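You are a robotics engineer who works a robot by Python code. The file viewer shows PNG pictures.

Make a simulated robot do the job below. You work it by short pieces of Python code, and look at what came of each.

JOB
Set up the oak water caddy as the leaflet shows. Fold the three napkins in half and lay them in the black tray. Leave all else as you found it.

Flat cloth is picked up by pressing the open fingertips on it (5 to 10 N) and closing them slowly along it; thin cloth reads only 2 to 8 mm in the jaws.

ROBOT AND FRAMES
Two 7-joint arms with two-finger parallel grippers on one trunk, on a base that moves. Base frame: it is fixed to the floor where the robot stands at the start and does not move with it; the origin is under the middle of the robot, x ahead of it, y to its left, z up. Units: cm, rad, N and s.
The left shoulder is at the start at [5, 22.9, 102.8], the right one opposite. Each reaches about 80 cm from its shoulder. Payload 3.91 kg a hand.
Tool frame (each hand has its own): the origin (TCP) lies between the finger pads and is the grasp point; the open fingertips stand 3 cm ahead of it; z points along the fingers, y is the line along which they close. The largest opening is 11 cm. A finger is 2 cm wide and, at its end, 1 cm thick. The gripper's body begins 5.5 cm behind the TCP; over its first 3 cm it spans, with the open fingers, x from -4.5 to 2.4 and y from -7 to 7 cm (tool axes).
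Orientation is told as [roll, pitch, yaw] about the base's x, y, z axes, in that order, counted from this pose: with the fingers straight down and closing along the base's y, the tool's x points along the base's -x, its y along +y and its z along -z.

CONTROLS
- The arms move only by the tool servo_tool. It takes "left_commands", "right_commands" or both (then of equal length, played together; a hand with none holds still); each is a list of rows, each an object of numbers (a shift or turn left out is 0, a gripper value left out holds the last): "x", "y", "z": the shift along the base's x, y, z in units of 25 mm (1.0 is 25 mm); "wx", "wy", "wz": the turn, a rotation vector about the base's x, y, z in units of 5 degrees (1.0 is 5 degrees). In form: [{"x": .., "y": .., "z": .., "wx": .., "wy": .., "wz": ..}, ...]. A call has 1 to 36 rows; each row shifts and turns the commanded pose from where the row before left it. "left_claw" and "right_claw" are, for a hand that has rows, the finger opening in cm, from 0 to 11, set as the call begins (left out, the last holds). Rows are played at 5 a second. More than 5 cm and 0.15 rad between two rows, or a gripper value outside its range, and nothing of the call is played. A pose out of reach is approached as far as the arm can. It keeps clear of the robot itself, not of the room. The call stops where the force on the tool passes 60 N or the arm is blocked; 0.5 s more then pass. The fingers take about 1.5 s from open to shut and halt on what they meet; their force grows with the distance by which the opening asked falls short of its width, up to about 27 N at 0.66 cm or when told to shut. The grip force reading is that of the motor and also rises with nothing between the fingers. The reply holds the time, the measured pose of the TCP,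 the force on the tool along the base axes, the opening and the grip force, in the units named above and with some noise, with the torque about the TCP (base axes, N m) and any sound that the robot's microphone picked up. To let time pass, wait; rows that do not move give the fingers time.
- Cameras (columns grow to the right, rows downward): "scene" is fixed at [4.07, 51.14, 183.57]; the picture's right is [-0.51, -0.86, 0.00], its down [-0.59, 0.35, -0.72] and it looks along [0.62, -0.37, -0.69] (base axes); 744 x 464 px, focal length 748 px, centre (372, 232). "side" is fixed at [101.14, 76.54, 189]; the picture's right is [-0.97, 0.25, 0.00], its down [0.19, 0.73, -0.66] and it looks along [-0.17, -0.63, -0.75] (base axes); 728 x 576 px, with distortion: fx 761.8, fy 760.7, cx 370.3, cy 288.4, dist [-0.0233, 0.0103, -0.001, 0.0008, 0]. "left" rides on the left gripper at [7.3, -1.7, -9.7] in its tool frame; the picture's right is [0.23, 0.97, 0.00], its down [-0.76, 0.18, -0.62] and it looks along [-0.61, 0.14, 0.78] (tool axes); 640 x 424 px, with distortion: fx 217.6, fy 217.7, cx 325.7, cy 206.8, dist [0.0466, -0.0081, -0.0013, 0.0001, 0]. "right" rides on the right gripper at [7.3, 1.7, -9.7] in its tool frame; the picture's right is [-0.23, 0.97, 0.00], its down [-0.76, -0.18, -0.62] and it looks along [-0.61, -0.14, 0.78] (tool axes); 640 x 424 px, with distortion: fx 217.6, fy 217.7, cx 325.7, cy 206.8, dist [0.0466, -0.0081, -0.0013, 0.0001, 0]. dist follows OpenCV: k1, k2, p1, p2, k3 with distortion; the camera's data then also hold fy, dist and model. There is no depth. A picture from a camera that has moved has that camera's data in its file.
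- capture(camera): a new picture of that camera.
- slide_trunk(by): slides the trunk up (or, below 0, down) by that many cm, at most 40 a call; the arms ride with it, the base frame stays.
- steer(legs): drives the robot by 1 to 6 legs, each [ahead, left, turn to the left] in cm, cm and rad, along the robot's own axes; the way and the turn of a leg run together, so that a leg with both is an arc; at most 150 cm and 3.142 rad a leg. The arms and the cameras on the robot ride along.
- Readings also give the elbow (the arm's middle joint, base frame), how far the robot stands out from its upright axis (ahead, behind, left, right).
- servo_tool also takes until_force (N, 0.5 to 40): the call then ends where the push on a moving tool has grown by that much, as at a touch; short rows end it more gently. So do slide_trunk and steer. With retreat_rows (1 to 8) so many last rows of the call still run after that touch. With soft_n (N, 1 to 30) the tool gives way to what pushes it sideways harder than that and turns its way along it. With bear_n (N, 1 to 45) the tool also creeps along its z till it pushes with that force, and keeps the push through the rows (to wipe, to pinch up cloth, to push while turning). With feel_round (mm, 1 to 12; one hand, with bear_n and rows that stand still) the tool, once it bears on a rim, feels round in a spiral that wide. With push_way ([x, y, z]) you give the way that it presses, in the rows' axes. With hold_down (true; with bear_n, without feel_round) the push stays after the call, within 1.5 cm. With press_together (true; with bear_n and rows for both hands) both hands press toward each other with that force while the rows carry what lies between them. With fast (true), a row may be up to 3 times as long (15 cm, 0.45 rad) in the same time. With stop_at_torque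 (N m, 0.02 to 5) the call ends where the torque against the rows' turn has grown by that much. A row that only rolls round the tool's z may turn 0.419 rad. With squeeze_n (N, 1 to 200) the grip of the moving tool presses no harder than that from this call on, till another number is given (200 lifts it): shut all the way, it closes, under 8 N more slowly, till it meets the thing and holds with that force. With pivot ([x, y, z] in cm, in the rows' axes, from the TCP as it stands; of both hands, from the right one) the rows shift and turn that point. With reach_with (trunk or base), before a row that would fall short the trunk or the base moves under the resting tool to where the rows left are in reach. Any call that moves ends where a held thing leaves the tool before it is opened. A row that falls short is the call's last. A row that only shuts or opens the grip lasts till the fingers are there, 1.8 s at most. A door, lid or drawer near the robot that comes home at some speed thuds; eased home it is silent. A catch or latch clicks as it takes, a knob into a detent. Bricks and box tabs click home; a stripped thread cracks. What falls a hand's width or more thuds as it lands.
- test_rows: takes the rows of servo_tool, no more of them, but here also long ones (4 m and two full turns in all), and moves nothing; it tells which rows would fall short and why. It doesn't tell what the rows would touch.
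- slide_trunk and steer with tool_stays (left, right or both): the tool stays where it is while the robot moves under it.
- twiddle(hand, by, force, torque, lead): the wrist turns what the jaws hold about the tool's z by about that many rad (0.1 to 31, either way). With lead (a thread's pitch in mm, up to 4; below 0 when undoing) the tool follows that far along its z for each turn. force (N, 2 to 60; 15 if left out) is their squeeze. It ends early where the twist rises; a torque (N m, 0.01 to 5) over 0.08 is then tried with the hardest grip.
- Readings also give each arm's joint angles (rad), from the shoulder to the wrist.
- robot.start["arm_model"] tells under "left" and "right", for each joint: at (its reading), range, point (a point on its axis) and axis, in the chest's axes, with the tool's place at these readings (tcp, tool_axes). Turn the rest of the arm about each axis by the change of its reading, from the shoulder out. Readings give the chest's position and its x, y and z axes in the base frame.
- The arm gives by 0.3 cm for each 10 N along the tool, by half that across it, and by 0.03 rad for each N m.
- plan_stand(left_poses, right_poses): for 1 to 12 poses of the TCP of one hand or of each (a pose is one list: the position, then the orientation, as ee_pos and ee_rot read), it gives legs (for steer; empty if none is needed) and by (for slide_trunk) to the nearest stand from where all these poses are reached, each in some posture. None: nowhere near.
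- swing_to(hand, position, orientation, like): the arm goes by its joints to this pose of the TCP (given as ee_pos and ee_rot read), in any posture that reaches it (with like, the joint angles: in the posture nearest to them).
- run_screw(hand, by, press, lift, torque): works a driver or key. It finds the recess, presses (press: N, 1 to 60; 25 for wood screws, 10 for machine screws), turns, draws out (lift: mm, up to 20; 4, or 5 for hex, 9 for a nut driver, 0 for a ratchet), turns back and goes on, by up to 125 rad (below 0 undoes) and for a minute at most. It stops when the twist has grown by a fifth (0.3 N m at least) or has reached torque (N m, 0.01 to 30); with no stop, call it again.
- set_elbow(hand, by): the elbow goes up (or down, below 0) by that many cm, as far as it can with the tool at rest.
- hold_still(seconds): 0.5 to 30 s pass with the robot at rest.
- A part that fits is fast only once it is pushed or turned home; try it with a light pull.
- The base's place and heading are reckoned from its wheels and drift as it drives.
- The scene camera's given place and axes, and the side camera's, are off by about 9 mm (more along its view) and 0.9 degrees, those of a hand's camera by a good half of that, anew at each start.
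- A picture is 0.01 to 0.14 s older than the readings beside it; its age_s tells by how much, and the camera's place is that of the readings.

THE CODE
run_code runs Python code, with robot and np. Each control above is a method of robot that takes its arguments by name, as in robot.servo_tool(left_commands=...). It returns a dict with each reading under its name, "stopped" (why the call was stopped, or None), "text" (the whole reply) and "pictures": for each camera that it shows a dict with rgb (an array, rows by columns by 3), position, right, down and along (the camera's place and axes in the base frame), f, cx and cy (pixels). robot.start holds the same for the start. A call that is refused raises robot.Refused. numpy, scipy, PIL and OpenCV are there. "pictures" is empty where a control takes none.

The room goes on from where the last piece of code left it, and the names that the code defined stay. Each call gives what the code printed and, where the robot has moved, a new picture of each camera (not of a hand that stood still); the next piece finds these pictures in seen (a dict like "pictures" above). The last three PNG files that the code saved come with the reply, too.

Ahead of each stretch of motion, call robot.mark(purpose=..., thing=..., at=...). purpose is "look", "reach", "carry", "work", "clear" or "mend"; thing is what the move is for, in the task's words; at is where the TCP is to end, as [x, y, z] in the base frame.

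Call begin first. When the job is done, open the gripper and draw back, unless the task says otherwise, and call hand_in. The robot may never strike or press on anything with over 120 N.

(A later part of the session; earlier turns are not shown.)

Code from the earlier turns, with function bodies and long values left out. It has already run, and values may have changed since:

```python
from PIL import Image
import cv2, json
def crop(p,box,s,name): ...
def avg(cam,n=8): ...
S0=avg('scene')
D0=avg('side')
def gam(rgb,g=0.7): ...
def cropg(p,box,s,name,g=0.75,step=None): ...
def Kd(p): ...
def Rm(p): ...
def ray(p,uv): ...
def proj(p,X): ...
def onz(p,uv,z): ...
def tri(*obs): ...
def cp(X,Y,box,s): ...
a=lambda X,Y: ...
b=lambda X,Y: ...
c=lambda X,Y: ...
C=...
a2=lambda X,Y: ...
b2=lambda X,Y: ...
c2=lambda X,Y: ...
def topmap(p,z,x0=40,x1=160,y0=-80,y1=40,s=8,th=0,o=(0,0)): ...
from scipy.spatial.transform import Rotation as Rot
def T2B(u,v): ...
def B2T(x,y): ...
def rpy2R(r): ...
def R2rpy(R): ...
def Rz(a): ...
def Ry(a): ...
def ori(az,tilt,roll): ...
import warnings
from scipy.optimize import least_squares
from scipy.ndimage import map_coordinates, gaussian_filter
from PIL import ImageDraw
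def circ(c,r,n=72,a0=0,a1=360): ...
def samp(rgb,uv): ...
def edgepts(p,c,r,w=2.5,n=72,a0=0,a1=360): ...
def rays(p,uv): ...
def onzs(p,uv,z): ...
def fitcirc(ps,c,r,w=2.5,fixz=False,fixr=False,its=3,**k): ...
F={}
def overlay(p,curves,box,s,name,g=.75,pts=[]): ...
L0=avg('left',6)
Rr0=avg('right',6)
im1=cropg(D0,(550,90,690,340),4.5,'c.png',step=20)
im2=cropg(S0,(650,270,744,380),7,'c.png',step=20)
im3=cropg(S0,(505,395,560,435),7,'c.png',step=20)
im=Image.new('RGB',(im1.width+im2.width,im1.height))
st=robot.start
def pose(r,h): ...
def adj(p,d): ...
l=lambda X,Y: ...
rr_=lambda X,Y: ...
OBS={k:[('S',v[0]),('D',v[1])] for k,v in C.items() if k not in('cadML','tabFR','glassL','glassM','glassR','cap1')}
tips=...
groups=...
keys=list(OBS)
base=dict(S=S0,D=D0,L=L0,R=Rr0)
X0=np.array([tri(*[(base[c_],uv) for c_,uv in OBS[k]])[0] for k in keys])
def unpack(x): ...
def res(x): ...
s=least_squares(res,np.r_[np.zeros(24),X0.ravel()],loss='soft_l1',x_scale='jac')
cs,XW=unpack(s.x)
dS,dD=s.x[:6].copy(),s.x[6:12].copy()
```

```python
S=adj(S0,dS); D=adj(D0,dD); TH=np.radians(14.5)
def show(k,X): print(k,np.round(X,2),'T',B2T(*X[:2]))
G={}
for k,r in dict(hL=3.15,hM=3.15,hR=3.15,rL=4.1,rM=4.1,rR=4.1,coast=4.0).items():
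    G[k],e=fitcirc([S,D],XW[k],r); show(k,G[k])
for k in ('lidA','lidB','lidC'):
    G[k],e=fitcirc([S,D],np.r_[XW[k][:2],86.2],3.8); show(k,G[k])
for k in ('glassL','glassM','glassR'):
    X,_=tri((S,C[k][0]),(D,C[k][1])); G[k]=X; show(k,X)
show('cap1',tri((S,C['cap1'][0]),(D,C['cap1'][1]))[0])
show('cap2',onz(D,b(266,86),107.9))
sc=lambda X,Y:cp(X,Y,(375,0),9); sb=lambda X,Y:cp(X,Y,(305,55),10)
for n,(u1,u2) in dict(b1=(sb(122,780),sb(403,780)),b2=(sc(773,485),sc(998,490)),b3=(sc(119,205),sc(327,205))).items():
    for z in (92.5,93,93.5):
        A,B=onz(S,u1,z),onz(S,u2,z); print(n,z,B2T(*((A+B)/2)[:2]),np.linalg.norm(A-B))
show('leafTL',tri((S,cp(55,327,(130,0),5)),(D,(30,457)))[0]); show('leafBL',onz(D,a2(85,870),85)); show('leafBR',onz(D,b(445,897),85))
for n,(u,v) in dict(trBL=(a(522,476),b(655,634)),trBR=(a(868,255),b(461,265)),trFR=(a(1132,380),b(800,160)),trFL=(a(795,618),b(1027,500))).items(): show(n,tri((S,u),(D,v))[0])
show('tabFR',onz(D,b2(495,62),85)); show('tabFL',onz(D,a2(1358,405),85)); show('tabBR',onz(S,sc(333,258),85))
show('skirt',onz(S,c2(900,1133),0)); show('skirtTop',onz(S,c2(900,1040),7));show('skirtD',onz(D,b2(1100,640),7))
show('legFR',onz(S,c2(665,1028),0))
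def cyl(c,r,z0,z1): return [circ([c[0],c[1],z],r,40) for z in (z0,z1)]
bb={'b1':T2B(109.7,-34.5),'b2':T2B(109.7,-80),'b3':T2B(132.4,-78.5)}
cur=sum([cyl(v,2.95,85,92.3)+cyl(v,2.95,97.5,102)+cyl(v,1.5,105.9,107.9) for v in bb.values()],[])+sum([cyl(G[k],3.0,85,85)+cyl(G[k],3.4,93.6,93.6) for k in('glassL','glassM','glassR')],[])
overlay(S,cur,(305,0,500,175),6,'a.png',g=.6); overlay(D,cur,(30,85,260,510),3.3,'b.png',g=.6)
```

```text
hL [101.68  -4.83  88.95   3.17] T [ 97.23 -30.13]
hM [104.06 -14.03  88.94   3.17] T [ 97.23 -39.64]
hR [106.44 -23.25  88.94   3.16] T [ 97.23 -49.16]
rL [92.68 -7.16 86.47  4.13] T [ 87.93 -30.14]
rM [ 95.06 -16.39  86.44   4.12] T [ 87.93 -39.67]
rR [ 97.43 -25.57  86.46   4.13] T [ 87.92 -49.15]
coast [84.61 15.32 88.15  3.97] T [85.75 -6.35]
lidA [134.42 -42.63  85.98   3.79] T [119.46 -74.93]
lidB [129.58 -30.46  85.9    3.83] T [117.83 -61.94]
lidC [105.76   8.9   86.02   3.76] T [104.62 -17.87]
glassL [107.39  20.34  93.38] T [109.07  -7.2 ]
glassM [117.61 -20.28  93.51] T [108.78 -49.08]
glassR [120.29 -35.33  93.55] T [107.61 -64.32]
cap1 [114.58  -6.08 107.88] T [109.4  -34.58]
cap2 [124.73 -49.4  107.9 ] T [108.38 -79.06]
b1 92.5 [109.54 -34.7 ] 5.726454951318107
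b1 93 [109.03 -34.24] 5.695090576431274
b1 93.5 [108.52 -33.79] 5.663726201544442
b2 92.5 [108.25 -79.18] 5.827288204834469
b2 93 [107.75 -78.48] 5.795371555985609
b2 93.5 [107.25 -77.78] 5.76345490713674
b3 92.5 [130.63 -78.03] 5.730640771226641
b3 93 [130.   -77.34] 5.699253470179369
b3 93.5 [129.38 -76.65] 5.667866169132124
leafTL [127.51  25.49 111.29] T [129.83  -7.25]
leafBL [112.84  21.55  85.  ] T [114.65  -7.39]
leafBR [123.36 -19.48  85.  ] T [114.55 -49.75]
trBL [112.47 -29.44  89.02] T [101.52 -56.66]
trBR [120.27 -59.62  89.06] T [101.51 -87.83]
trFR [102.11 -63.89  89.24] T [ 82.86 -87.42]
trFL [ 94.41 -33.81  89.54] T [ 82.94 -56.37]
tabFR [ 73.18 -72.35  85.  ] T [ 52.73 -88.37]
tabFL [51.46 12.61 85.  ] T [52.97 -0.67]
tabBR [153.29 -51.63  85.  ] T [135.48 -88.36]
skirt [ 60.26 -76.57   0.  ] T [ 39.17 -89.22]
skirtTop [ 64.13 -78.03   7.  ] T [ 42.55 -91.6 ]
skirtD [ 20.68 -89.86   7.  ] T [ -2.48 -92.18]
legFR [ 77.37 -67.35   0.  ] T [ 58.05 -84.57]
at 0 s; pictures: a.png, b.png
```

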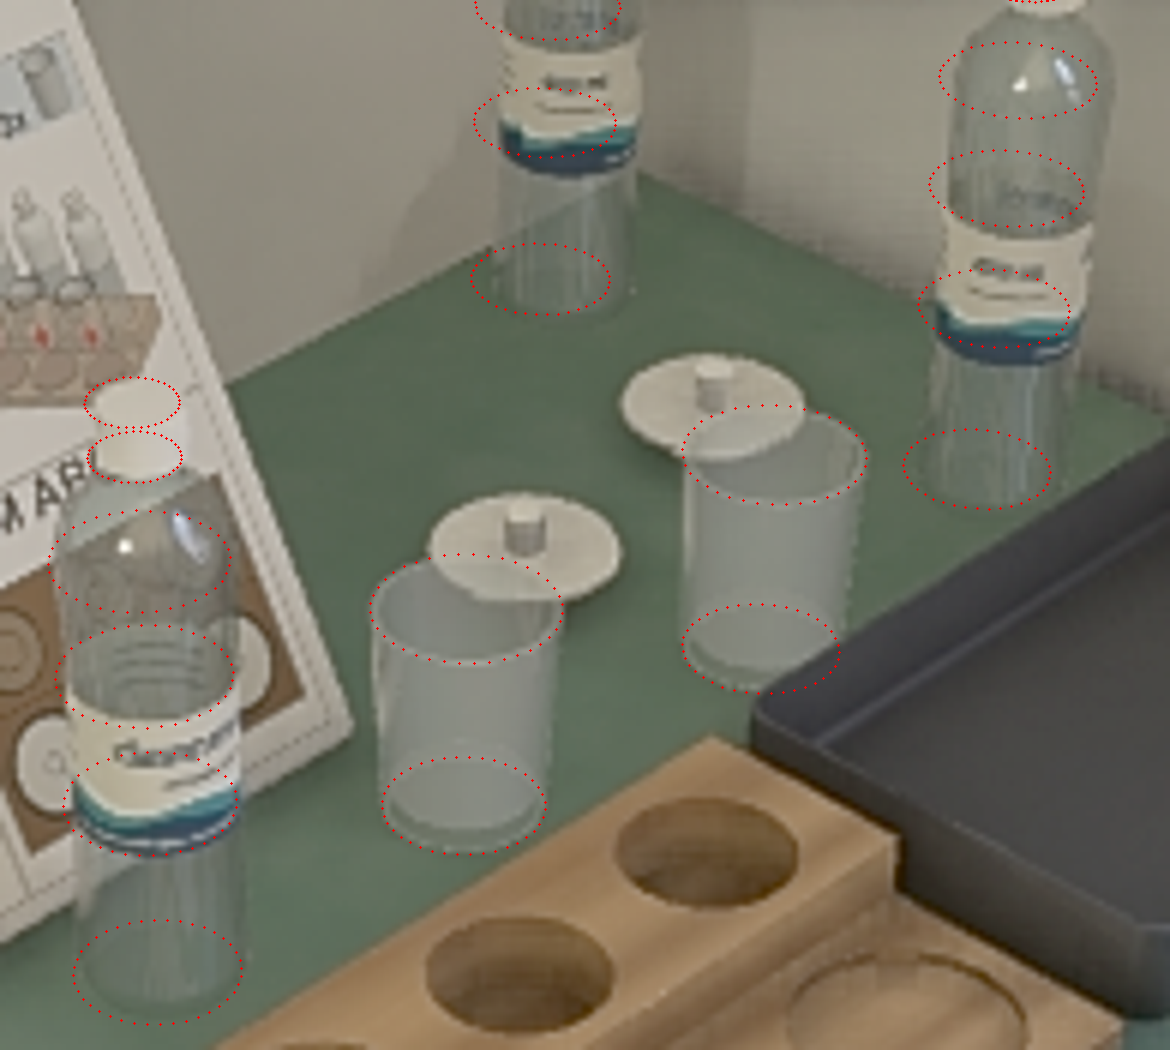

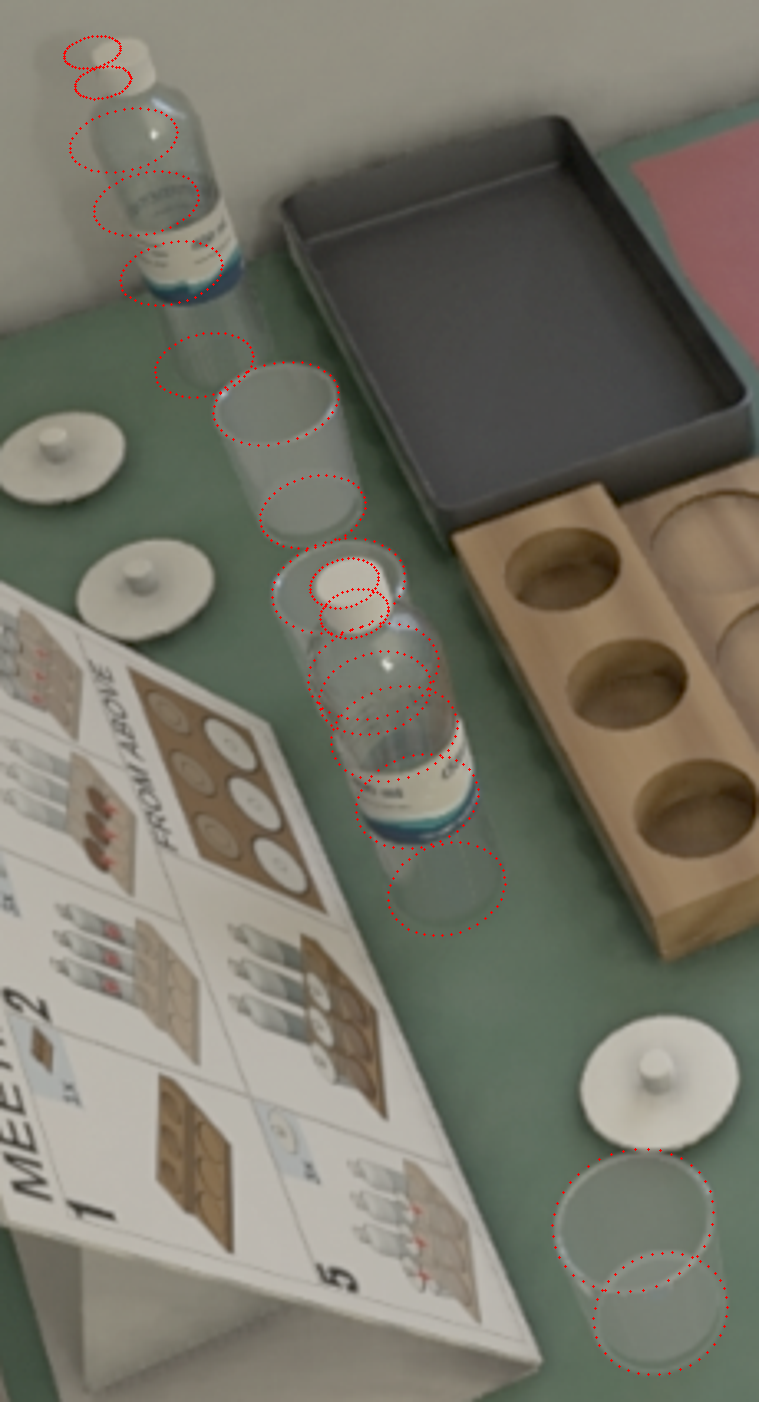

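```python
AM=robot.start['arm_model']
def rod(k,a):
    K=np.array([[0,-k[2],k[1]],[k[2],0,-k[0]],[-k[1],k[0],0]]); return np.eye(3)+np.sin(a)*K+(1-np.cos(a))*K@K
ARM={h:dict(q0=np.array(m['at']),lim=np.array(m['range']),P=np.array(m['point']),A=np.array(m['axis'])/np.linalg.norm(m['axis'],axis=1)[:,None],t=np.array(m['tcp']),R=Rot.from_matrix(np.array(m['tool_axes']).T).as_matrix()) for h,m in AM.items()}
def fk(h,q):
    m=ARM[h]; R=np.eye(3); t=np.zeros(3); Ps=[];As=[]
    for i in range(7):
        Ps.append(R@m['P'][i]+t); As.append(R@m['A'][i])
        Ri=rod(m['A'][i],q[i]-m['q0'][i]); t=t+R@(m['P'][i]-Ri@m['P'][i]); R=R@Ri
    return R@m['t']+t,R@m['R'],np.array(Ps),np.array(As)
def rv(R): return Rot.from_matrix(R).as_rotvec()
def ik(h,p,R,q,its=60,marg=.03):
    q=np.array(q,float); lim=ARM[h]['lim']
    for i in range(its):
        t,Rt,Ps,As=fk(h,q); e=np.r_[(p-t)/30,rv(R@Rt.T)]
        if np.linalg.norm(e)<3e-4: break
        J=np.r_[np.cross(As,t-Ps).T/30,As.T]; free=np.ones(7,bool)
        for _ in range(3):
            Jf=J*free; dq=Jf.T@np.linalg.solve(Jf@Jf.T+1e-3*np.eye(6),e)
            bad=((q<=lim[:,0]+marg+1e-6)&(dq<0))|((q>=lim[:,1]-marg-1e-6)&(dq>0))
            if not bad.any(): break
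            free&=~bad
        dq*=min(1,.4/max(np.abs(dq).max(),1e-9)); q=np.clip(q+dq,lim[:,0]+marg,lim[:,1]-marg)
    return q,np.linalg.norm(e)
def toChest(stand,p,R):
    Rc=Rz(np.radians(stand[2])); return Rc.T@(np.array(p,float)-[stand[0],stand[1],stand[3]]),Rc.T@R
def chain(h,stand,q):
    t,R,Ps,_=fk(h,q); Rc=Rz(np.radians(stand[2])); o=np.array([stand[0],stand[1],stand[3]])
    return Rc@t+o,Rc@R,Ps@Rc.T+o
rng=np.random.default_rng(0)
def sols(h,stand,p,R,n=25):
    pc,Rc=toChest(stand,p,R); lim=ARM[h]['lim']; out=[]
    if np.linalg.norm(pc-19*Rc[:,2]-ARM[h]['P'][1])>61.2: return out
    for i in range(n):
        q,e=ik(h,pc,Rc,rng.uniform(lim[:,0],lim[:,1]),40)
        if e<2e-3: out.append(q)
    return out
for h in ('left','right'):
    t,R,Ps,As=fk(h,np.zeros(7)); print(h,t,'\n',R,'\n',Ps,'\n',As)
stand=(36,-52,60,112)
for n,p,R in [('B3',(130.8,-78.2,101),ori(-14,80,180)),('B2',(108.35,-79.2,101),ori(-14,80,180)),('hR',(97.2,-49.2,106),ori(0,80,180))]:
    print(n)
    for q in sols('right',stand,p,R,12): print('  ',q,chain('right',stand,q)[2][3])
```

```text
left [  4.99  22.91 -79.99] 
 [[-1.  0. -0.]
 [ 0.  1. -0.]
 [ 0. -0. -1.]] 
 [[  5.    16.46   0.  ]
 [  5.    22.9    0.  ]
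 [  5.    22.9   -9.3 ]
 [  7.    22.9  -30.99]
 [  4.99  22.91 -40.59]
 [  4.99  22.91 -60.99]
 [  4.99  22.91 -66.49]] 
 [[ 0. -1.  0.]
 [ 1.  0.  0.]
 [-0.  0.  1.]
 [-0. -1.  0.]
 [-0. -0.  1.]
 [-0. -1. -0.]
 [ 0.  0.  1.]]
right [  4.99 -22.89 -80.  ] 
 [[-1. -0. -0.]
 [-0.  1. -0.]
 [ 0. -0. -1.]] 
 [[  5.   -16.46   0.  ]
 [  5.   -22.9    0.  ]
 [  5.   -22.9   -9.3 ]
 [  6.99 -22.9  -31.  ]
 [  4.99 -22.89 -40.61]
 [  4.99 -22.9  -61.  ]
 [  4.99 -22.9  -66.5 ]] 
 [[ 0. -1.  0.]
 [-1.  0.  0.]
 [-0.  0. -1.]
 [ 0. -1. -0.]
 [-0. -0. -1.]
 [-0. -1. -0.]
 [-0. -0. -1.]]
B3
   [ 0.23  0.99  1.03  0.89  0.05 -0.49 -2.97] [ 83.89 -68.61  97.11]
   [-0.11  1.11  0.88  0.89  0.08 -0.47 -2.5 ] [ 82.94 -73.47  99.62]
   [ 2.71  1.92 -2.32  0.89  0.1  -0.46 -2.12] [ 82.71 -76.17 103.05]
   [ 1.39  1.72 -1.78  0.89  0.07 -0.43 -1.28] [ 83.78 -76.93 112.08]
B2
   [-0.9   0.53  1.32  2.    0.1  -0.83 -2.21] [ 63.34 -85.02  95.59]
   [ 0.21  0.37  1.54  2.    0.24 -1.05  2.77] [ 72.61 -60.51  84.44]
   [-0.8   0.51  1.33  2.    0.13 -0.84 -2.33] [ 63.57 -83.52  93.5 ]
   [ 1.01  0.43  1.74  2.    0.13 -1.2   1.94] [ 82.48 -46.52  97.06]
hR
at 0 s; pictures: none, as the robot has not moved
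```

```python
Lc=cs['L']; Rc_=cs['R']
cropg(L0,(200,60,340,200),6,'a.png',step=20); cropg(Rr0,(230,60,450,260),5,'b.png',step=20)
show('palletCorner',tri((D,(469,471)),(Lc,(279,84)),(Rc_,(375,97)))[0])
show('legFoot L',onz(Lc,(276,98),0)); show('legFoot R',onz(Rc_,(370,112),0)); show('legBL',onz(S,(265,367),0))
show('legFRfoot',onz(Rc_,(262,165),0))
for z in (35,40,45): show('knee%d'%z,onz(D,(583,343),z)); show('kneeL',onz(D,(637,447),z))
show('toeR',onz(D,(614,424),1)); show('toeL',onz(D,(657,510),1))
show('bin',tri((D,(545,217)),(Rc_,(130,-5)))[0]); show('pedal',onz(D,(563,325),2)); show('binbase',onz(Rc_,(205,42),0))
```

```text
palletCorner [52.9  -5.25 14.64] T [ 49.9  -18.33]
legFoot L [61.39 -7.9   0.  ] T [ 57.45 -23.02]
legFoot R [63.05 -6.14  0.  ] T [ 59.5  -21.73]
legBL [134.21   9.13   0.  ] T [132.22 -24.76]
legFRfoot [ 78.36 -70.34   0.  ] T [ 58.25 -87.71]
knee35 [ 18.72 -22.66  35.  ] T [ 12.45 -26.62]
kneeL [19.41  7.85 35.  ] T [20.76  2.73]
knee40 [ 21.38 -19.45  40.  ] T [ 15.83 -24.19]
kneeL [22.05 10.06 40.  ] T [23.87  4.22]
knee45 [ 24.04 -16.25  45.  ] T [ 19.21 -21.75]
kneeL [24.69 12.28 45.  ] T [26.98  5.7 ]
toeR [  4.37 -15.6    1.  ] T [  0.33 -16.2 ]
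toeL [ 5.16 11.12  1.  ] T [7.78 9.48]
bin [ 11.05 -66.81  36.81] T [ -6.03 -67.44]
pedal [  4.25 -51.89   2.  ] T [ -8.88 -51.3 ]
binbase [ 21.19 -70.35   0.  ] T [  2.9  -73.41]
at 0 s; pictures: a.png, b.png
```

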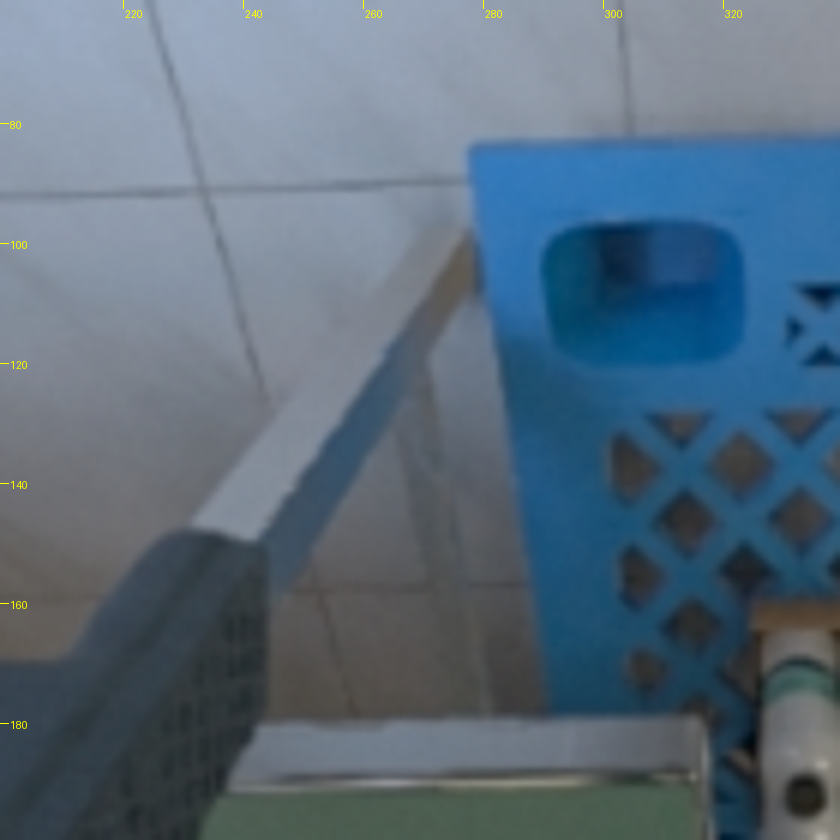

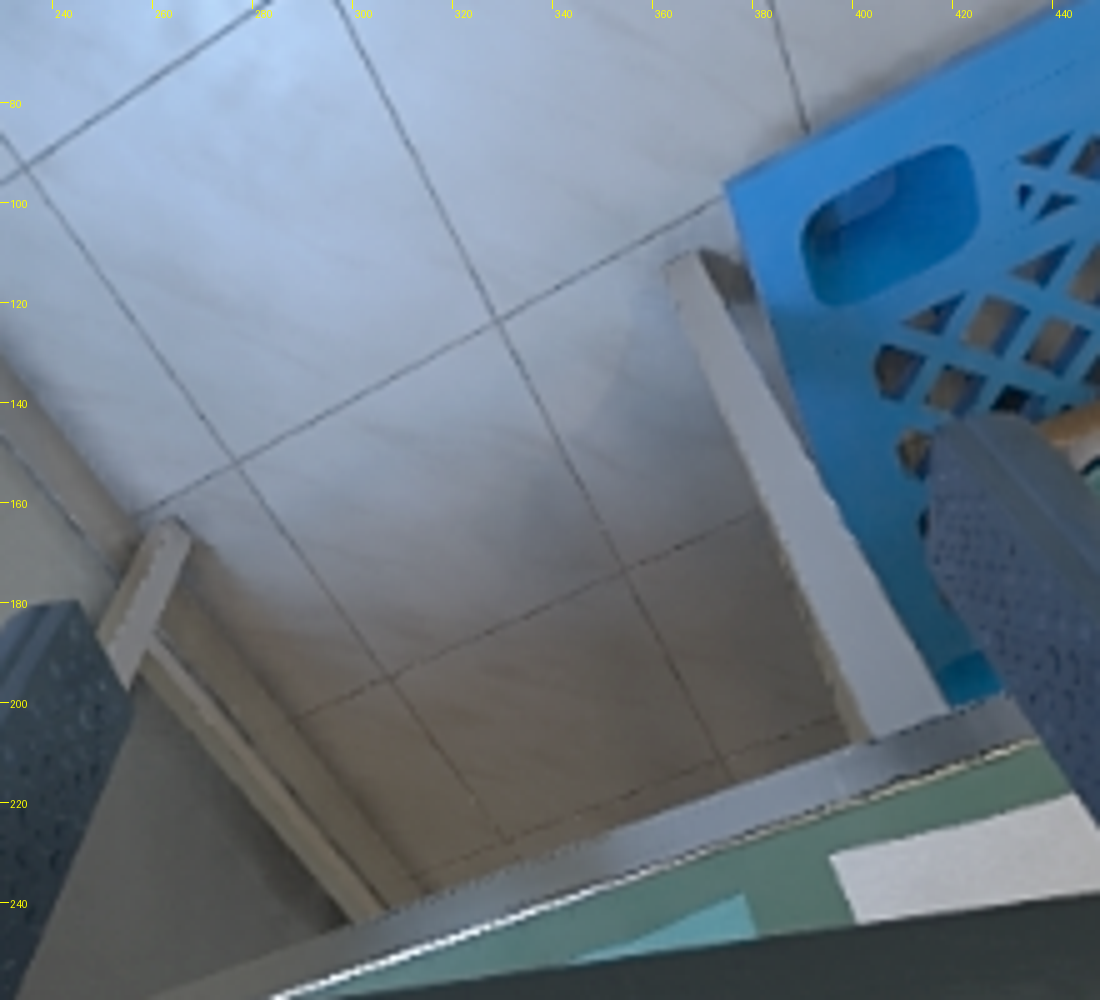

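```python
box=(480,170,728,560)
feet=[np.array([[x,y,0] for x in np.arange(-30,8,1.) for y in (yy,)]) for yy in (-18,-8.5,8.5,18)]+[np.array([[x,y,0] for y in np.arange(-20,21,1.)]) for x in (-20,5)]
bc=T2B(-6,-67.4)
overlay(D,feet+cyl(bc,12.3,0,36),box,3.4,'a.png',g=.6)
overlay(Rc_,cyl(bc,12.3,0,36),(60,0,320,120),4,'b.png')
```

```text
at 0 s; pictures: a.png, b.png
```

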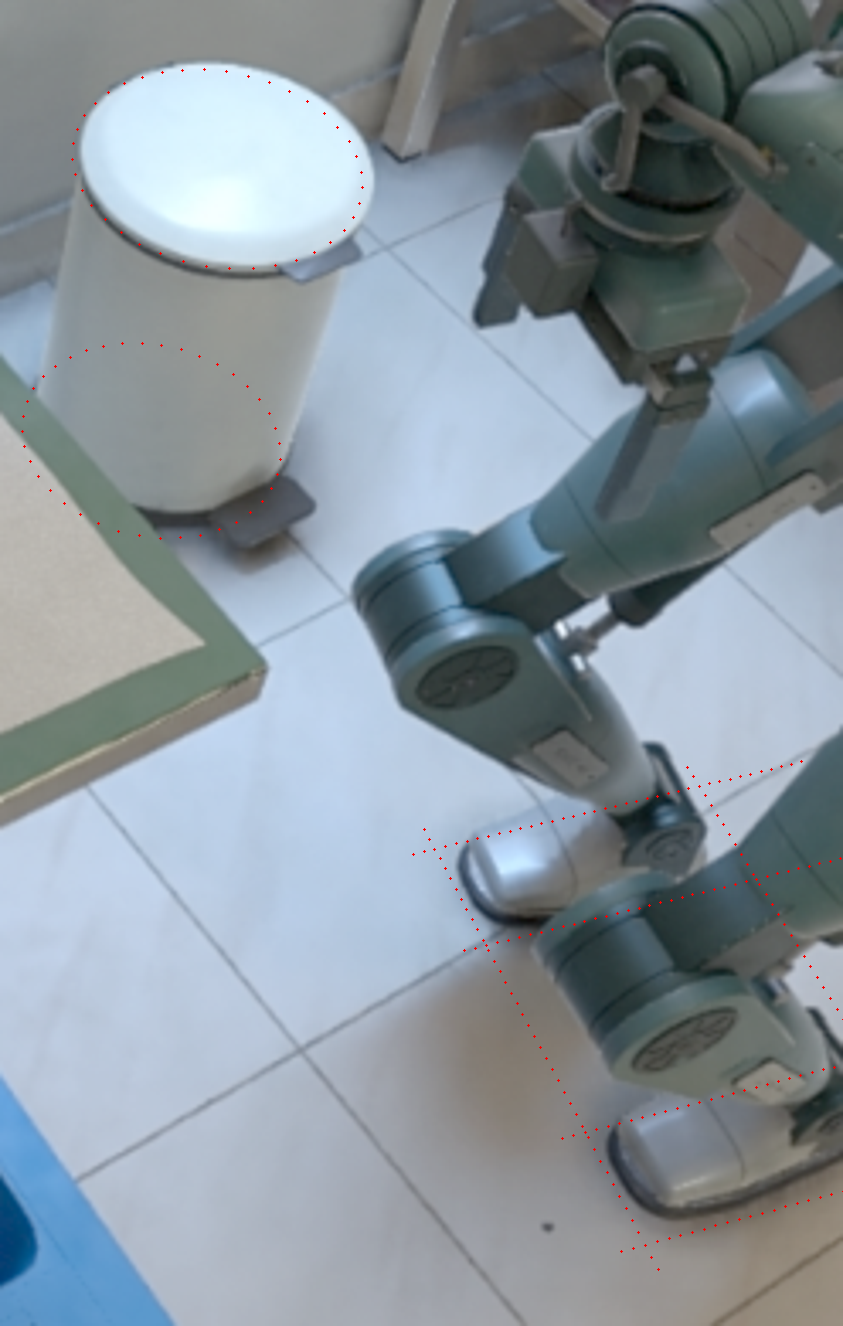

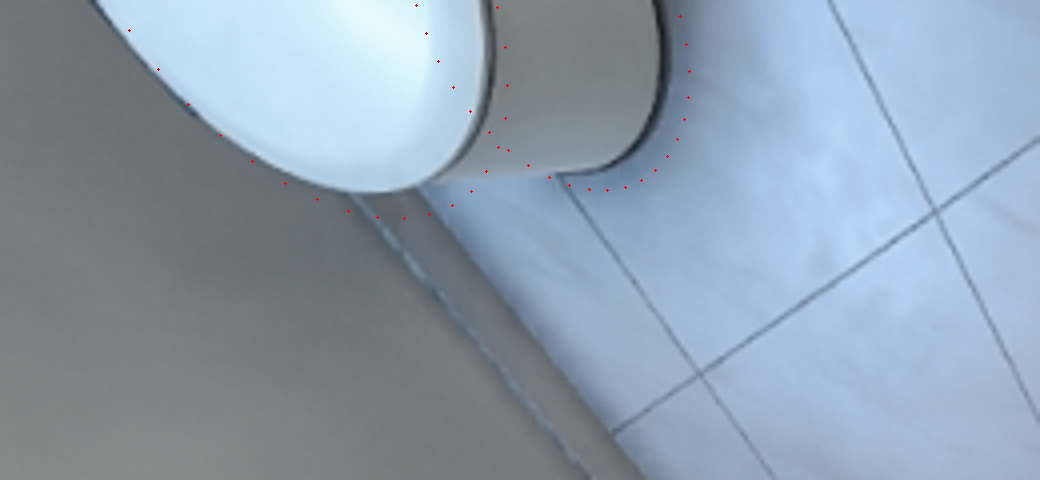

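```python
HO={k:B2T(*G['h'+k][:2]) for k in 'LMR'}; RE={k:B2T(*G['r'+k][:2]) for k in 'LMR'}
OB={'B1':('cyl',109.45,-34.6,2.95,85,107.9),'B2':('cyl',108.35,-79.2,2.95,85,107.9),'B3':('cyl',130.8,-78.2,2.95,85,107.9),
'GL':('cyl',109.07,-7.2,3.4,85,93.6),'GM':('cyl',108.78,-49.08,3.4,85,93.6),'GR':('cyl',107.61,-64.32,3.4,85,93.6),
'LA':('cyl',119.46,-74.93,3.8,85,87.8),'LB':('cyl',117.83,-61.94,3.8,85,87.8),'LC':('cyl',104.62,-17.87,3.8,85,87.8),'CO':('cyl',85.75,-6.35,4,85,88.15),
'table':('box',52.8,135.5,-88.4,-.7,80,85),'wall':('box',-100,200,-120,-90.5,0,250),'back':('box',140,200,-120,100,0,250),
'cadH':('box',92.9,101.7,-54.5,-24.8,85,88.95),'cadL':('box',82.8,93,-54.5,-24.8,85,86.45),'tray':('box',82.5,102,-88,-56,85,89.3),'leaf':('leaf',)}
def sdf(o,P):
    if o[0]=='cyl':
        d=np.c_[np.hypot(P[:,0]-o[1],P[:,1]-o[2])-o[3],np.abs(P[:,2]-(o[4]+o[5])/2)-(o[5]-o[4])/2]
    elif o[0]=='box':
        b_=np.array(o[1:]).reshape(3,2); d=np.abs(P-b_.mean(1))-(b_[:,1]-b_[:,0])/2
    else:
        e=np.array([15.2,0,26.3]); L=np.linalg.norm(e); e=e/L; n=np.array([e[2],0,-e[0]]); Q=P-[114.6,-28.5,85]
        d=np.c_[np.abs(Q@e-L/2)-L/2,np.abs(Q[:,1])-21.3,np.abs(Q@n)-.3]
    return np.linalg.norm(np.maximum(d,0),axis=1)+np.minimum(d.max(1),0)
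def grid(xs,ys,zs): return np.array([[x,y,z] for x in xs for y in ys for z in zs],float)
def handpts(h,gap):
    sy=1 if h=='right' else -1; P=[];r=[];nm=[]
    def add(p,rad,n): P.extend(p); r.extend([rad]*len(p)); nm.extend([n]*len(p))
    for s_ in (1,-1):
        add(grid([-.5,.5],[s_*(gap/2+.5)],np.arange(-5,2.6,1.5)),.5,'finger'); add(grid([-.5,.5],[s_*(gap/2+1.4)],np.arange(-5,.6,1.35)),.55,'finger')
    add(grid([-1.9,0,1.9],np.linspace(-6.5,6.5,7),[-6,-8,-10]),.5,'body'); add(grid([-4],[-2.5,0,2.5],[-6,-8,-10.5]),.5,'body')
    add([[8.2,1.9*sy,-10.8]],2.4,'cam'); add([[6,1.4*sy,-13]],1.2,'cam')
    add([[0,0,-13.5],[0,0,-16]],4.6,'flange'); add([[0,0,-19]],5.3,'wrist')
    return np.array(P),np.array(r),nm
def armpts(h,stand,q,gap):
    t,R,Ps=chain(h,stand,q); P,r,nm=handpts(h,gap); P=t+P@R.T
    up=np.linspace(Ps[1],Ps[3],7); fo=np.linspace(Ps[3],Ps[5],8)[1:-1]
    return np.r_[P,up,fo],np.r_[r,[6]*7,[5]*6],nm+['upper']*6+['elbow']+['fore']*6
def clear(P,r,nm,skip=(),ob=None,top=1):
    out=[]
    for k,o in (ob or OB).items():
        if k in skip: continue
        d=sdf(o,P)-r; i=d.argmin(); out.append((round(float(d[i]),1),k,nm[i]))
    out.sort(); return out[0] if top==1 else out[:top]
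def swivel(h,stand,q):
    _,_,Ps=chain(h,stand,q); a_=Ps[5]-Ps[1]; a_/=np.linalg.norm(a_); e=Ps[3]-Ps[1]; up=np.array([0,0,1.])-a_*a_[2]; up/=np.linalg.norm(up); rt=np.cross(a_,up)
    return np.degrees(np.arctan2(e@rt,e@up))   # 0 elbow up, +90 to the right
def report(h,stand,p,R,gap,skip,ob=None,n=30):
    Q=sols(h,stand,p,R,n); Q.sort(key=lambda q:swivel(h,stand,q))
    for q in Q[::max(1,len(Q)//7)]: print('   sw %4d'%swivel(h,stand,q),q,clear(*armpts(h,stand,q,gap),skip,ob))
stand=(35.5,-50,60,113)
for n,p,R,g in [('B1',(109.45,-34.6,101),ori(10,70,0),8),('B1',(*HO['L'],106),ori(10,70,0),6),('B2',(108.35,-79.2,101),ori(-20,70,0),8),('B2',(*HO['M'],102),ori(10,70,0),8),('B3',(130.8,-78.2,101),ori(-14,70,0),8),('B3',(*HO['R'],102),ori(10,70,0),8)]:
    print(n,p); report('right',stand,p,R,g,[n])
```

```text
B1 (109.45, -34.6, 101)
   sw -177 [ 0.48  0.22  0.49  1.86  2.78  1.19 -2.93] (-3.9, 'table', 'elbow')
   sw -150 [ 0.69 -0.08  0.77  1.87  2.68  1.04  2.97] (-1.0, 'table', 'elbow')
   sw -128 [ 0.93 -0.27  1.05  1.86 -0.49 -0.89 -0.51] (4.7, 'table', 'elbow')
   sw -115 [ 1.11 -0.34  1.25  1.87  2.67  0.8   2.4 ] (5.6, 'cadH', 'cam')
   sw   41 [-0.58  2.22 -0.02  1.87  0.45 -1.05  2.26] (5.6, 'cadH', 'cam')
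   sw   73 [ 2.26  1.35 -2.54  1.87  0.32 -1.23  1.79] (5.6, 'cadH', 'cam')
   sw   81 [ 1.75  1.43 -1.94  1.87  0.27 -1.26  1.67] (5.6, 'cadH', 'cam')
B1 (np.float64(97.2310128195341), np.float64(-30.132704678779092), 106)
   sw -171 [ 0.52 -0.03  0.27  2.16  2.47  1.45 -2.97] (-3.9, 'table', 'elbow')
   sw   32 [-0.5   2.54  0.1   2.16 -2.37  1.26 -0.75] (13.1, 'cadL', 'cam')
   sw   58 [-0.64  2.16  0.43  2.16 -2.52  1.52 -1.07] (13.1, 'cadL', 'cam')
   sw   67 [ 2.37  1.1  -2.53  2.16 -2.59  1.6  -1.18] (13.1, 'cadL', 'cam')
   sw   85 [ 1.78  1.26 -1.83  2.16  0.39 -1.72  1.71] (13.1, 'cadL', 'cam')
   sw  113 [ 0.72  1.09 -0.59  2.16  0.08 -1.82  1.28] (7.2, 'tray', 'elbow')
   sw  154 [ 0.46  0.49 -0.02  2.16  2.75  1.72 -2.51] (-1.6, 'table', 'elbow')
   sw  168 [ 0.47  0.27  0.1   2.16 -0.52 -1.62  0.43] (-3.7, 'table', 'elbow')
   sw  172 [ 0.48  0.21  0.13  2.16 -0.56 -1.59  0.38] (-4.0, 'table', 'elbow')
B2 (108.35, -79.2, 101)
   sw -175 [ 0.11  0.47  1.49  1.94  0.08 -1.2  -0.13] (-4.6, 'table', 'elbow')
   sw -158 [ 0.38  0.46  1.55  1.94  0.01 -1.21 -0.4 ] (-3.0, 'table', 'elbow')
   sw  -94 [ 1.4   0.52  1.73  1.94 -0.22 -1.11 -1.4 ] (5.3, 'tray', 'cam')
   sw  -75 [ 1.71  0.57  1.76  1.94 -0.25 -1.04 -1.71] (5.3, 'tray', 'cam')
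   sw  -15 [ 2.77  0.74  1.73  1.94 -0.19 -0.83 -2.78] (5.3, 'tray', 'cam')
   sw   18 [ 0.3   2.36 -1.53  1.94 -0.02 -0.77  2.8 ] (5.3, 'tray', 'cam')
   sw   24 [ 0.41  2.35 -1.55  1.94  0.   -0.77  2.69] (5.3, 'tray', 'cam')
   sw   82 [ 1.54  2.43 -1.75  1.94  0.24 -0.89  1.54] (-2.7, 'wall', 'elbow')
   sw   88 [ 1.65  2.44 -1.76  1.94  0.25 -0.91  1.43] (-2.7, 'wall', 'elbow')
   sw   96 [ 1.8   2.47 -1.77  1.94  0.26 -0.95  1.28] (-2.4, 'wall', 'elbow')
   sw  132 [-0.72  0.57  1.38  1.94  0.24 -1.08  0.68] (3.0, 'table', 'elbow')
B2 (np.float64(97.22817275210356), np.float64(-39.639569623258446), 102)
   sw -155 [ 0.42 -0.22  0.64  2.38  2.69  1.28  2.97] (-5.2, 'table', 'elbow')
   sw -148 [ 0.5  -0.31  0.71  2.38 -0.46 -1.22 -0.28] (-3.6, 'table', 'elbow')
   sw  -45 [ 2.21 -0.37  2.38  2.38  0.17 -0.82 -2.33] (7.1, 'B1', 'finger')
   sw   70 [-0.08  1.8  -0.22  2.38 -2.83  1.53 -1.19] (7.1, 'B1', 'finger')
   sw   70 [-0.08  1.8  -0.22  2.38 -2.83  1.53 -1.19] (7.1, 'B1', 'finger')
   sw   80 [ 0.27  1.66 -0.5   2.38  0.25 -1.58  1.8 ] (7.1, 'B1', 'finger')
   sw   88 [-0.89  1.51  0.72  2.38  0.2  -1.61  1.68] (7.1, 'B1', 'finger')
   sw  111 [-0.18  1.15  0.19  2.38  0.04 -1.65  1.3 ] (5.3, 'tray', 'elbow')
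B3 (130.8, -78.2, 101)
   sw -148 [ 0.78  0.99  1.3   0.73 -0.16 -0.62 -0.42] (-0.9, 'B2', 'wrist')
   sw -107 [ 1.23  0.96  1.61  0.73 -0.46 -0.54 -0.87] (-0.9, 'B2', 'wrist')
   sw    1 [-0.68  1.92 -0.84  0.73  2.82  0.12  0.27] (-1.2, 'B2', 'fore')
   sw   11 [ 2.61  1.27  2.33  0.73  0.05 -0.11  2.88] (-1.4, 'B2', 'fore')
   sw   26 [-0.29  1.81 -0.8   0.73  0.52 -0.14  2.16] (-1.7, 'B2', 'fore')
   sw   38 [-0.03  1.76 -0.86  0.73 -2.44  0.19 -1.36] (-2.0, 'B2', 'fore')
   sw   80 [ 1.82  1.7  -2.    0.73 -2.42  0.37 -2.1 ] (-2.6, 'B2', 'fore')
   sw  115 [-0.39  1.31  0.8   0.73 -2.61  0.51 -2.52] (-2.5, 'B2', 'fore')
   sw  135 [-0.09  1.22  0.84  0.73 -2.74  0.56 -2.74] (-2.2, 'B2', 'fore')
B3 (np.float64(97.22676665761547), np.float64(-49.16357341123907), 102)
at 0 s; pictures: none, as the robot has not moved
```

```python
def arc(p,leg,n=25):
    out=[]
    for s_ in np.linspace(0,1,n):
        th=leg[2]*s_; V=np.eye(2) if abs(th)<1e-6 else np.array([[np.sin(th),np.cos(th)-1],[1-np.cos(th),np.sin(th)]])/th
        d=Rz(p[2])[:2,:2]@V@(np.array(leg[:2])*s_); out.append([p[0]+d[0],p[1]+d[1],p[2]+th])
    return np.array(out)
def legto(p,q):
    th=q[2]-p[2]; V=np.eye(2) if abs(th)<1e-6 else np.array([[np.sin(th),np.cos(th)-1],[1-np.cos(th),np.sin(th)]])/th
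    return [*np.linalg.solve(V,Rz(p[2])[:2,:2].T@(np.array(q[:2])-p[:2])),th]
feetP=grid(np.linspace(-20,4,5),[-18,-8,8,18],[5]); kneeP=np.r_[grid([5,15,25],[-20,-7,7,20],[42]),grid([25],[-14,14],[42])]
backP=grid([-30],[-14,0,14],[70]); elb=np.array([[18.4,-52,129],[12,-50,129],[25,-49,129]])
FO={'bin':('cyl',-7.5,-68.3,12.2,0,38),'pedal':('cyl',-8.9,-53,5,0,6),'legL':('box',57.3,61.7,-25.7,-21.3,0,80),'legR':('box',57.3,61.7,-88,-83,0,80),'pallet':('box',49.9,170,-18.3,60,0,15),'wall':('box',-100,200,-120,-89,0,250)}
def baseclear(path,P=None):
    P=np.r_[feetP,kneeP,backP,elb] if P is None else P; A=np.concatenate([P@Rz(p[2]).T+[p[0],p[1],0] for p in path])
    return {k:round(float(sdf(o,A).min()),1) for k,o in FO.items()}
p0=np.array([-.15,0.07,-TH]); pE=np.array([30,-48,np.radians(68)])
best=[]
for u in range(8,30,2):
  for v in range(-34,0,3):
    for h in range(20,90,8):
        m=np.array([u,v,np.radians(h)]); l1,l2=legto(p0,m),legto(m,pE); cl=baseclear(np.r_[arc(p0,l1,10),arc(m,l2,10)])
        best.append((min(cl.values()),-np.hypot(*l1[:2])-np.hypot(*l2[:2]),u,v,h,cl))
best.sort(key=lambda x:-(min(x[0],6.5)+.03*x[1]))
for b_ in best[:8]: print(b_)
print(baseclear([pE]),baseclear([[35,-50,np.radians(68)]]))
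```

```text
(3.6, np.float64(-57.7635754547496), 8, -10, 52, {'bin': 3.6, 'pedal': 3.6, 'legL': 4.0, 'legR': 20.5, 'pallet': 21.7, 'wall': 7.9})
(3.6, np.float64(-57.86361632067991), 22, -34, 20, {'bin': 3.6, 'pedal': 4.0, 'legL': 6.6, 'legR': 20.5, 'pallet': 27.7, 'wall': 7.9})
(3.6, np.float64(-57.909277262079556), 20, -31, 20, {'bin': 3.6, 'pedal': 4.0, 'legL': 6.6, 'legR': 20.5, 'pallet': 28.4, 'wall': 7.9})
(3.6, np.float64(-57.95721747764309), 18, -28, 20, {'bin': 3.6, 'pedal': 3.7, 'legL': 6.6, 'legR': 20.5, 'pallet': 28.7, 'wall': 7.9})
(3.6, np.float64(-57.95758106146003), 10, -13, 52, {'bin': 3.6, 'pedal': 3.9, 'legL': 3.9, 'legR': 20.5, 'pallet': 21.6, 'wall': 7.9})
(3.6, np.float64(-58.00983936250451), 18, -28, 28, {'bin': 3.6, 'pedal': 3.6, 'legL': 6.6, 'legR': 20.5, 'pallet': 28.1, 'wall': 7.9})
(3.6, np.float64(-58.02416823006723), 20, -31, 28, {'bin': 3.6, 'pedal': 3.9, 'legL': 6.6, 'legR': 20.5, 'pallet': 28.3, 'wall': 7.9})
(3.6, np.float64(-58.033505692677934), 12, -16, 44, {'bin': 3.6, 'pedal': 3.7, 'legL': 4.3, 'legR': 20.5, 'pallet': 23.5, 'wall': 7.9})
{'bin': 3.6, 'pedal': 11.2, 'legL': 6.6, 'legR': 20.5, 'pallet': 28.8, 'wall': 7.9} {'bin': 7.2, 'pedal': 16.6, 'legL': 6.4, 'legR': 15.2, 'pallet': 29.2, 'wall': 5.9}
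at 0 s; pictures: none, as the robot has not moved
```

```python
def brief(r,h='right'):
    print('stopped:',r['stopped'],'| t',r['clock'],'| base',r['robot x, y, heading'],'chest',r['chest position'],'out',r['stands out'])
    for k in ('ee_pos','ee_rot','force','ft_torque','finger_gap','grasp_force','joint angles','elbow'): print('  ',h,k,r[h+'_'+k],end='')
    print(); ex=[x for x in r['text'].split('\n') if x.split(':')[0] not in robot.start]
    if ex: print(ex)
mid=np.array([22,-33,np.radians(22)]); pE=np.array([31,-46.5,np.radians(68)])
l1,l2=legto(p0,mid),legto(mid,pE); print(l1,l2,baseclear(np.r_[arc(p0,l1),arc(mid,l2)]))
robot.mark(purpose='reach',thing='water bottle',at=[*T2B(72,-22),119])
r=robot.slide_trunk(by=14); brief(r)
r=robot.steer(legs=[[float(x) for x in l1]]); brief(r); print('T',B2T(*r['robot x, y, heading'][:2]),np.degrees(r['robot x, y, heading'][2]-TH))
```

```text
[np.float64(20.280896798113645), np.float64(-35.03733744658151), np.float64(0.6370451769779303)] [np.float64(-3.26907367134839), np.float64(-16.345368356741957), np.float64(0.8028514559173917)] {'bin': 5.2, 'pedal': 4.0, 'legL': 4.9, 'legR': 20.5, 'pallet': 27.8, 'wall': 9.4}
stopped: None | t 2.3 | base [-0.16, 0.03, -0.0] chest [0.02, -0.0, 116.79] out [44.0, 30.0, 45.0, 52.0]
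   right ee_pos [35.44, -21.62, 118.9]   right ee_rot [-0.005, 0.005, 0.004]   right force [0.0, 0.0, 0.1]   right ft_torque [-0.01, 0.0, 0.0]   right finger_gap 11.02   right grasp_force 0.1   right joint angles [2.489, 0.887, -1.955, 1.967, -0.925, 1.702, -2.136]   right elbow [18.41, -45.7, 133.0]
stopped: None | t 6.1 | base [29.35, -26.53, 0.634] chest [29.46, -26.32, 116.78] out [44.0, 30.0, 45.0, 52.0]
   right ee_pos [70.79, -22.6, 119.01]   right ee_rot [-0.005, 0.005, 0.642]   right force [-0.3, -0.1, 0.1]   right ft_torque [0.01, -0.04, 0.0]   right finger_gap 11.02   right grasp_force 0.0   right joint angles [2.491, 0.885, -1.953, 1.963, -0.923, 1.703, -2.136]   right elbow [71.53, -52.1, 133.1]
T [ 21.77 -33.03] 21.82552421129419
at 6 s; pictures: scene, right, left, side
```

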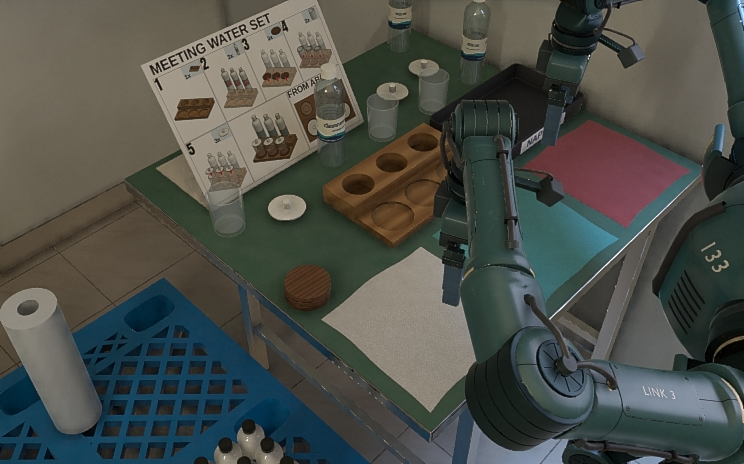

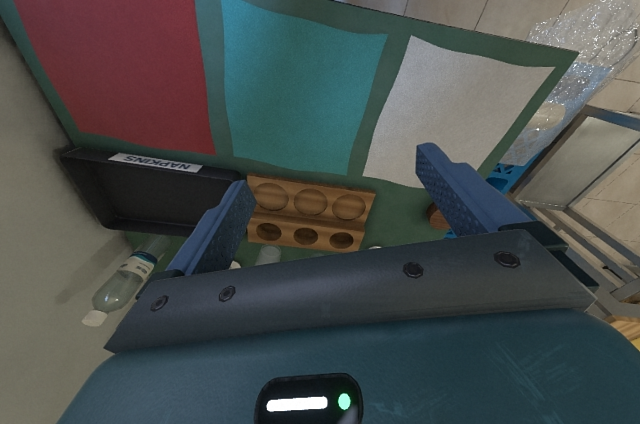

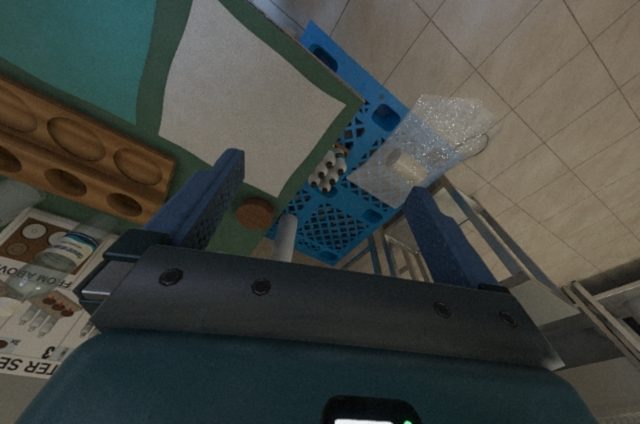

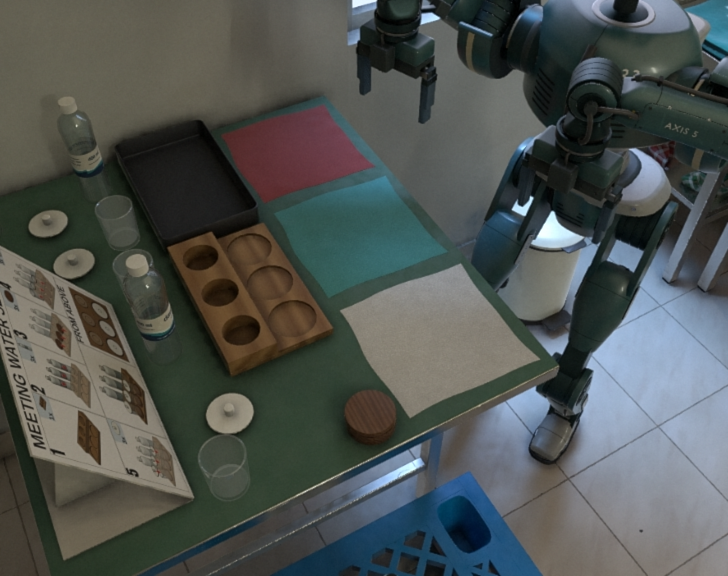

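```python
def Tcam(p):   # fixed camera (base frame) -> table frame
    q=dict(p); Rt=Rz(-TH)
    for k in ('position','right','down','along'): q[k]=Rt@np.array(p[k],float)
    return q
def getS(n=5): return Tcam(adj(avg('scene',n),dS))
def getD(n=5): return Tcam(adj(avg('side',n),dD))
ST,DT=Tcam(S),Tcam(D)
S1,D1=getS(),getD(); L1,R1=avg('left',4),avg('right',4); r1=r
sd=np.array([21.77,-33.03,np.radians(21.83)])
def rb(P): return np.array(P,float)@Rz(sd[2]).T+[sd[0],sd[1],0]
cur=[rb([[0,0,z] for z in range(0,130,2)]),rb([[5,y,116.8] for y in np.arange(-23,23.1,1)])]
cur+=[rb([[x,y,z] for x in np.arange(-15,15.1,1) for y in(-18,18)]+[[x,y,z] for y in np.arange(-18,18.1,1) for x in(-15,15)]) for z in (85,)]
overlay(D1,cur,(430,0,728,480),2.8,'a.png',g=.55)
overlay(S1,cur,(560,100,744,464),3.2,'b.png',g=.55)
TP={k:np.r_[B2T(*v[:2]),v[2]] for k,v in XW.items()}
cur=[np.array([TP[k] for k in groups[0]])]+[circ([*HO[k],88.95],3.17,24) for k in 'LMR']+[circ([*RE[k],86.45],4.13,24) for k in 'LMR']
overlay(Tcam(R1),cur,(0,0,640,330),2.2,'c.png')
```

```text
at 6 s; pictures: a.png, b.png, c.png
```

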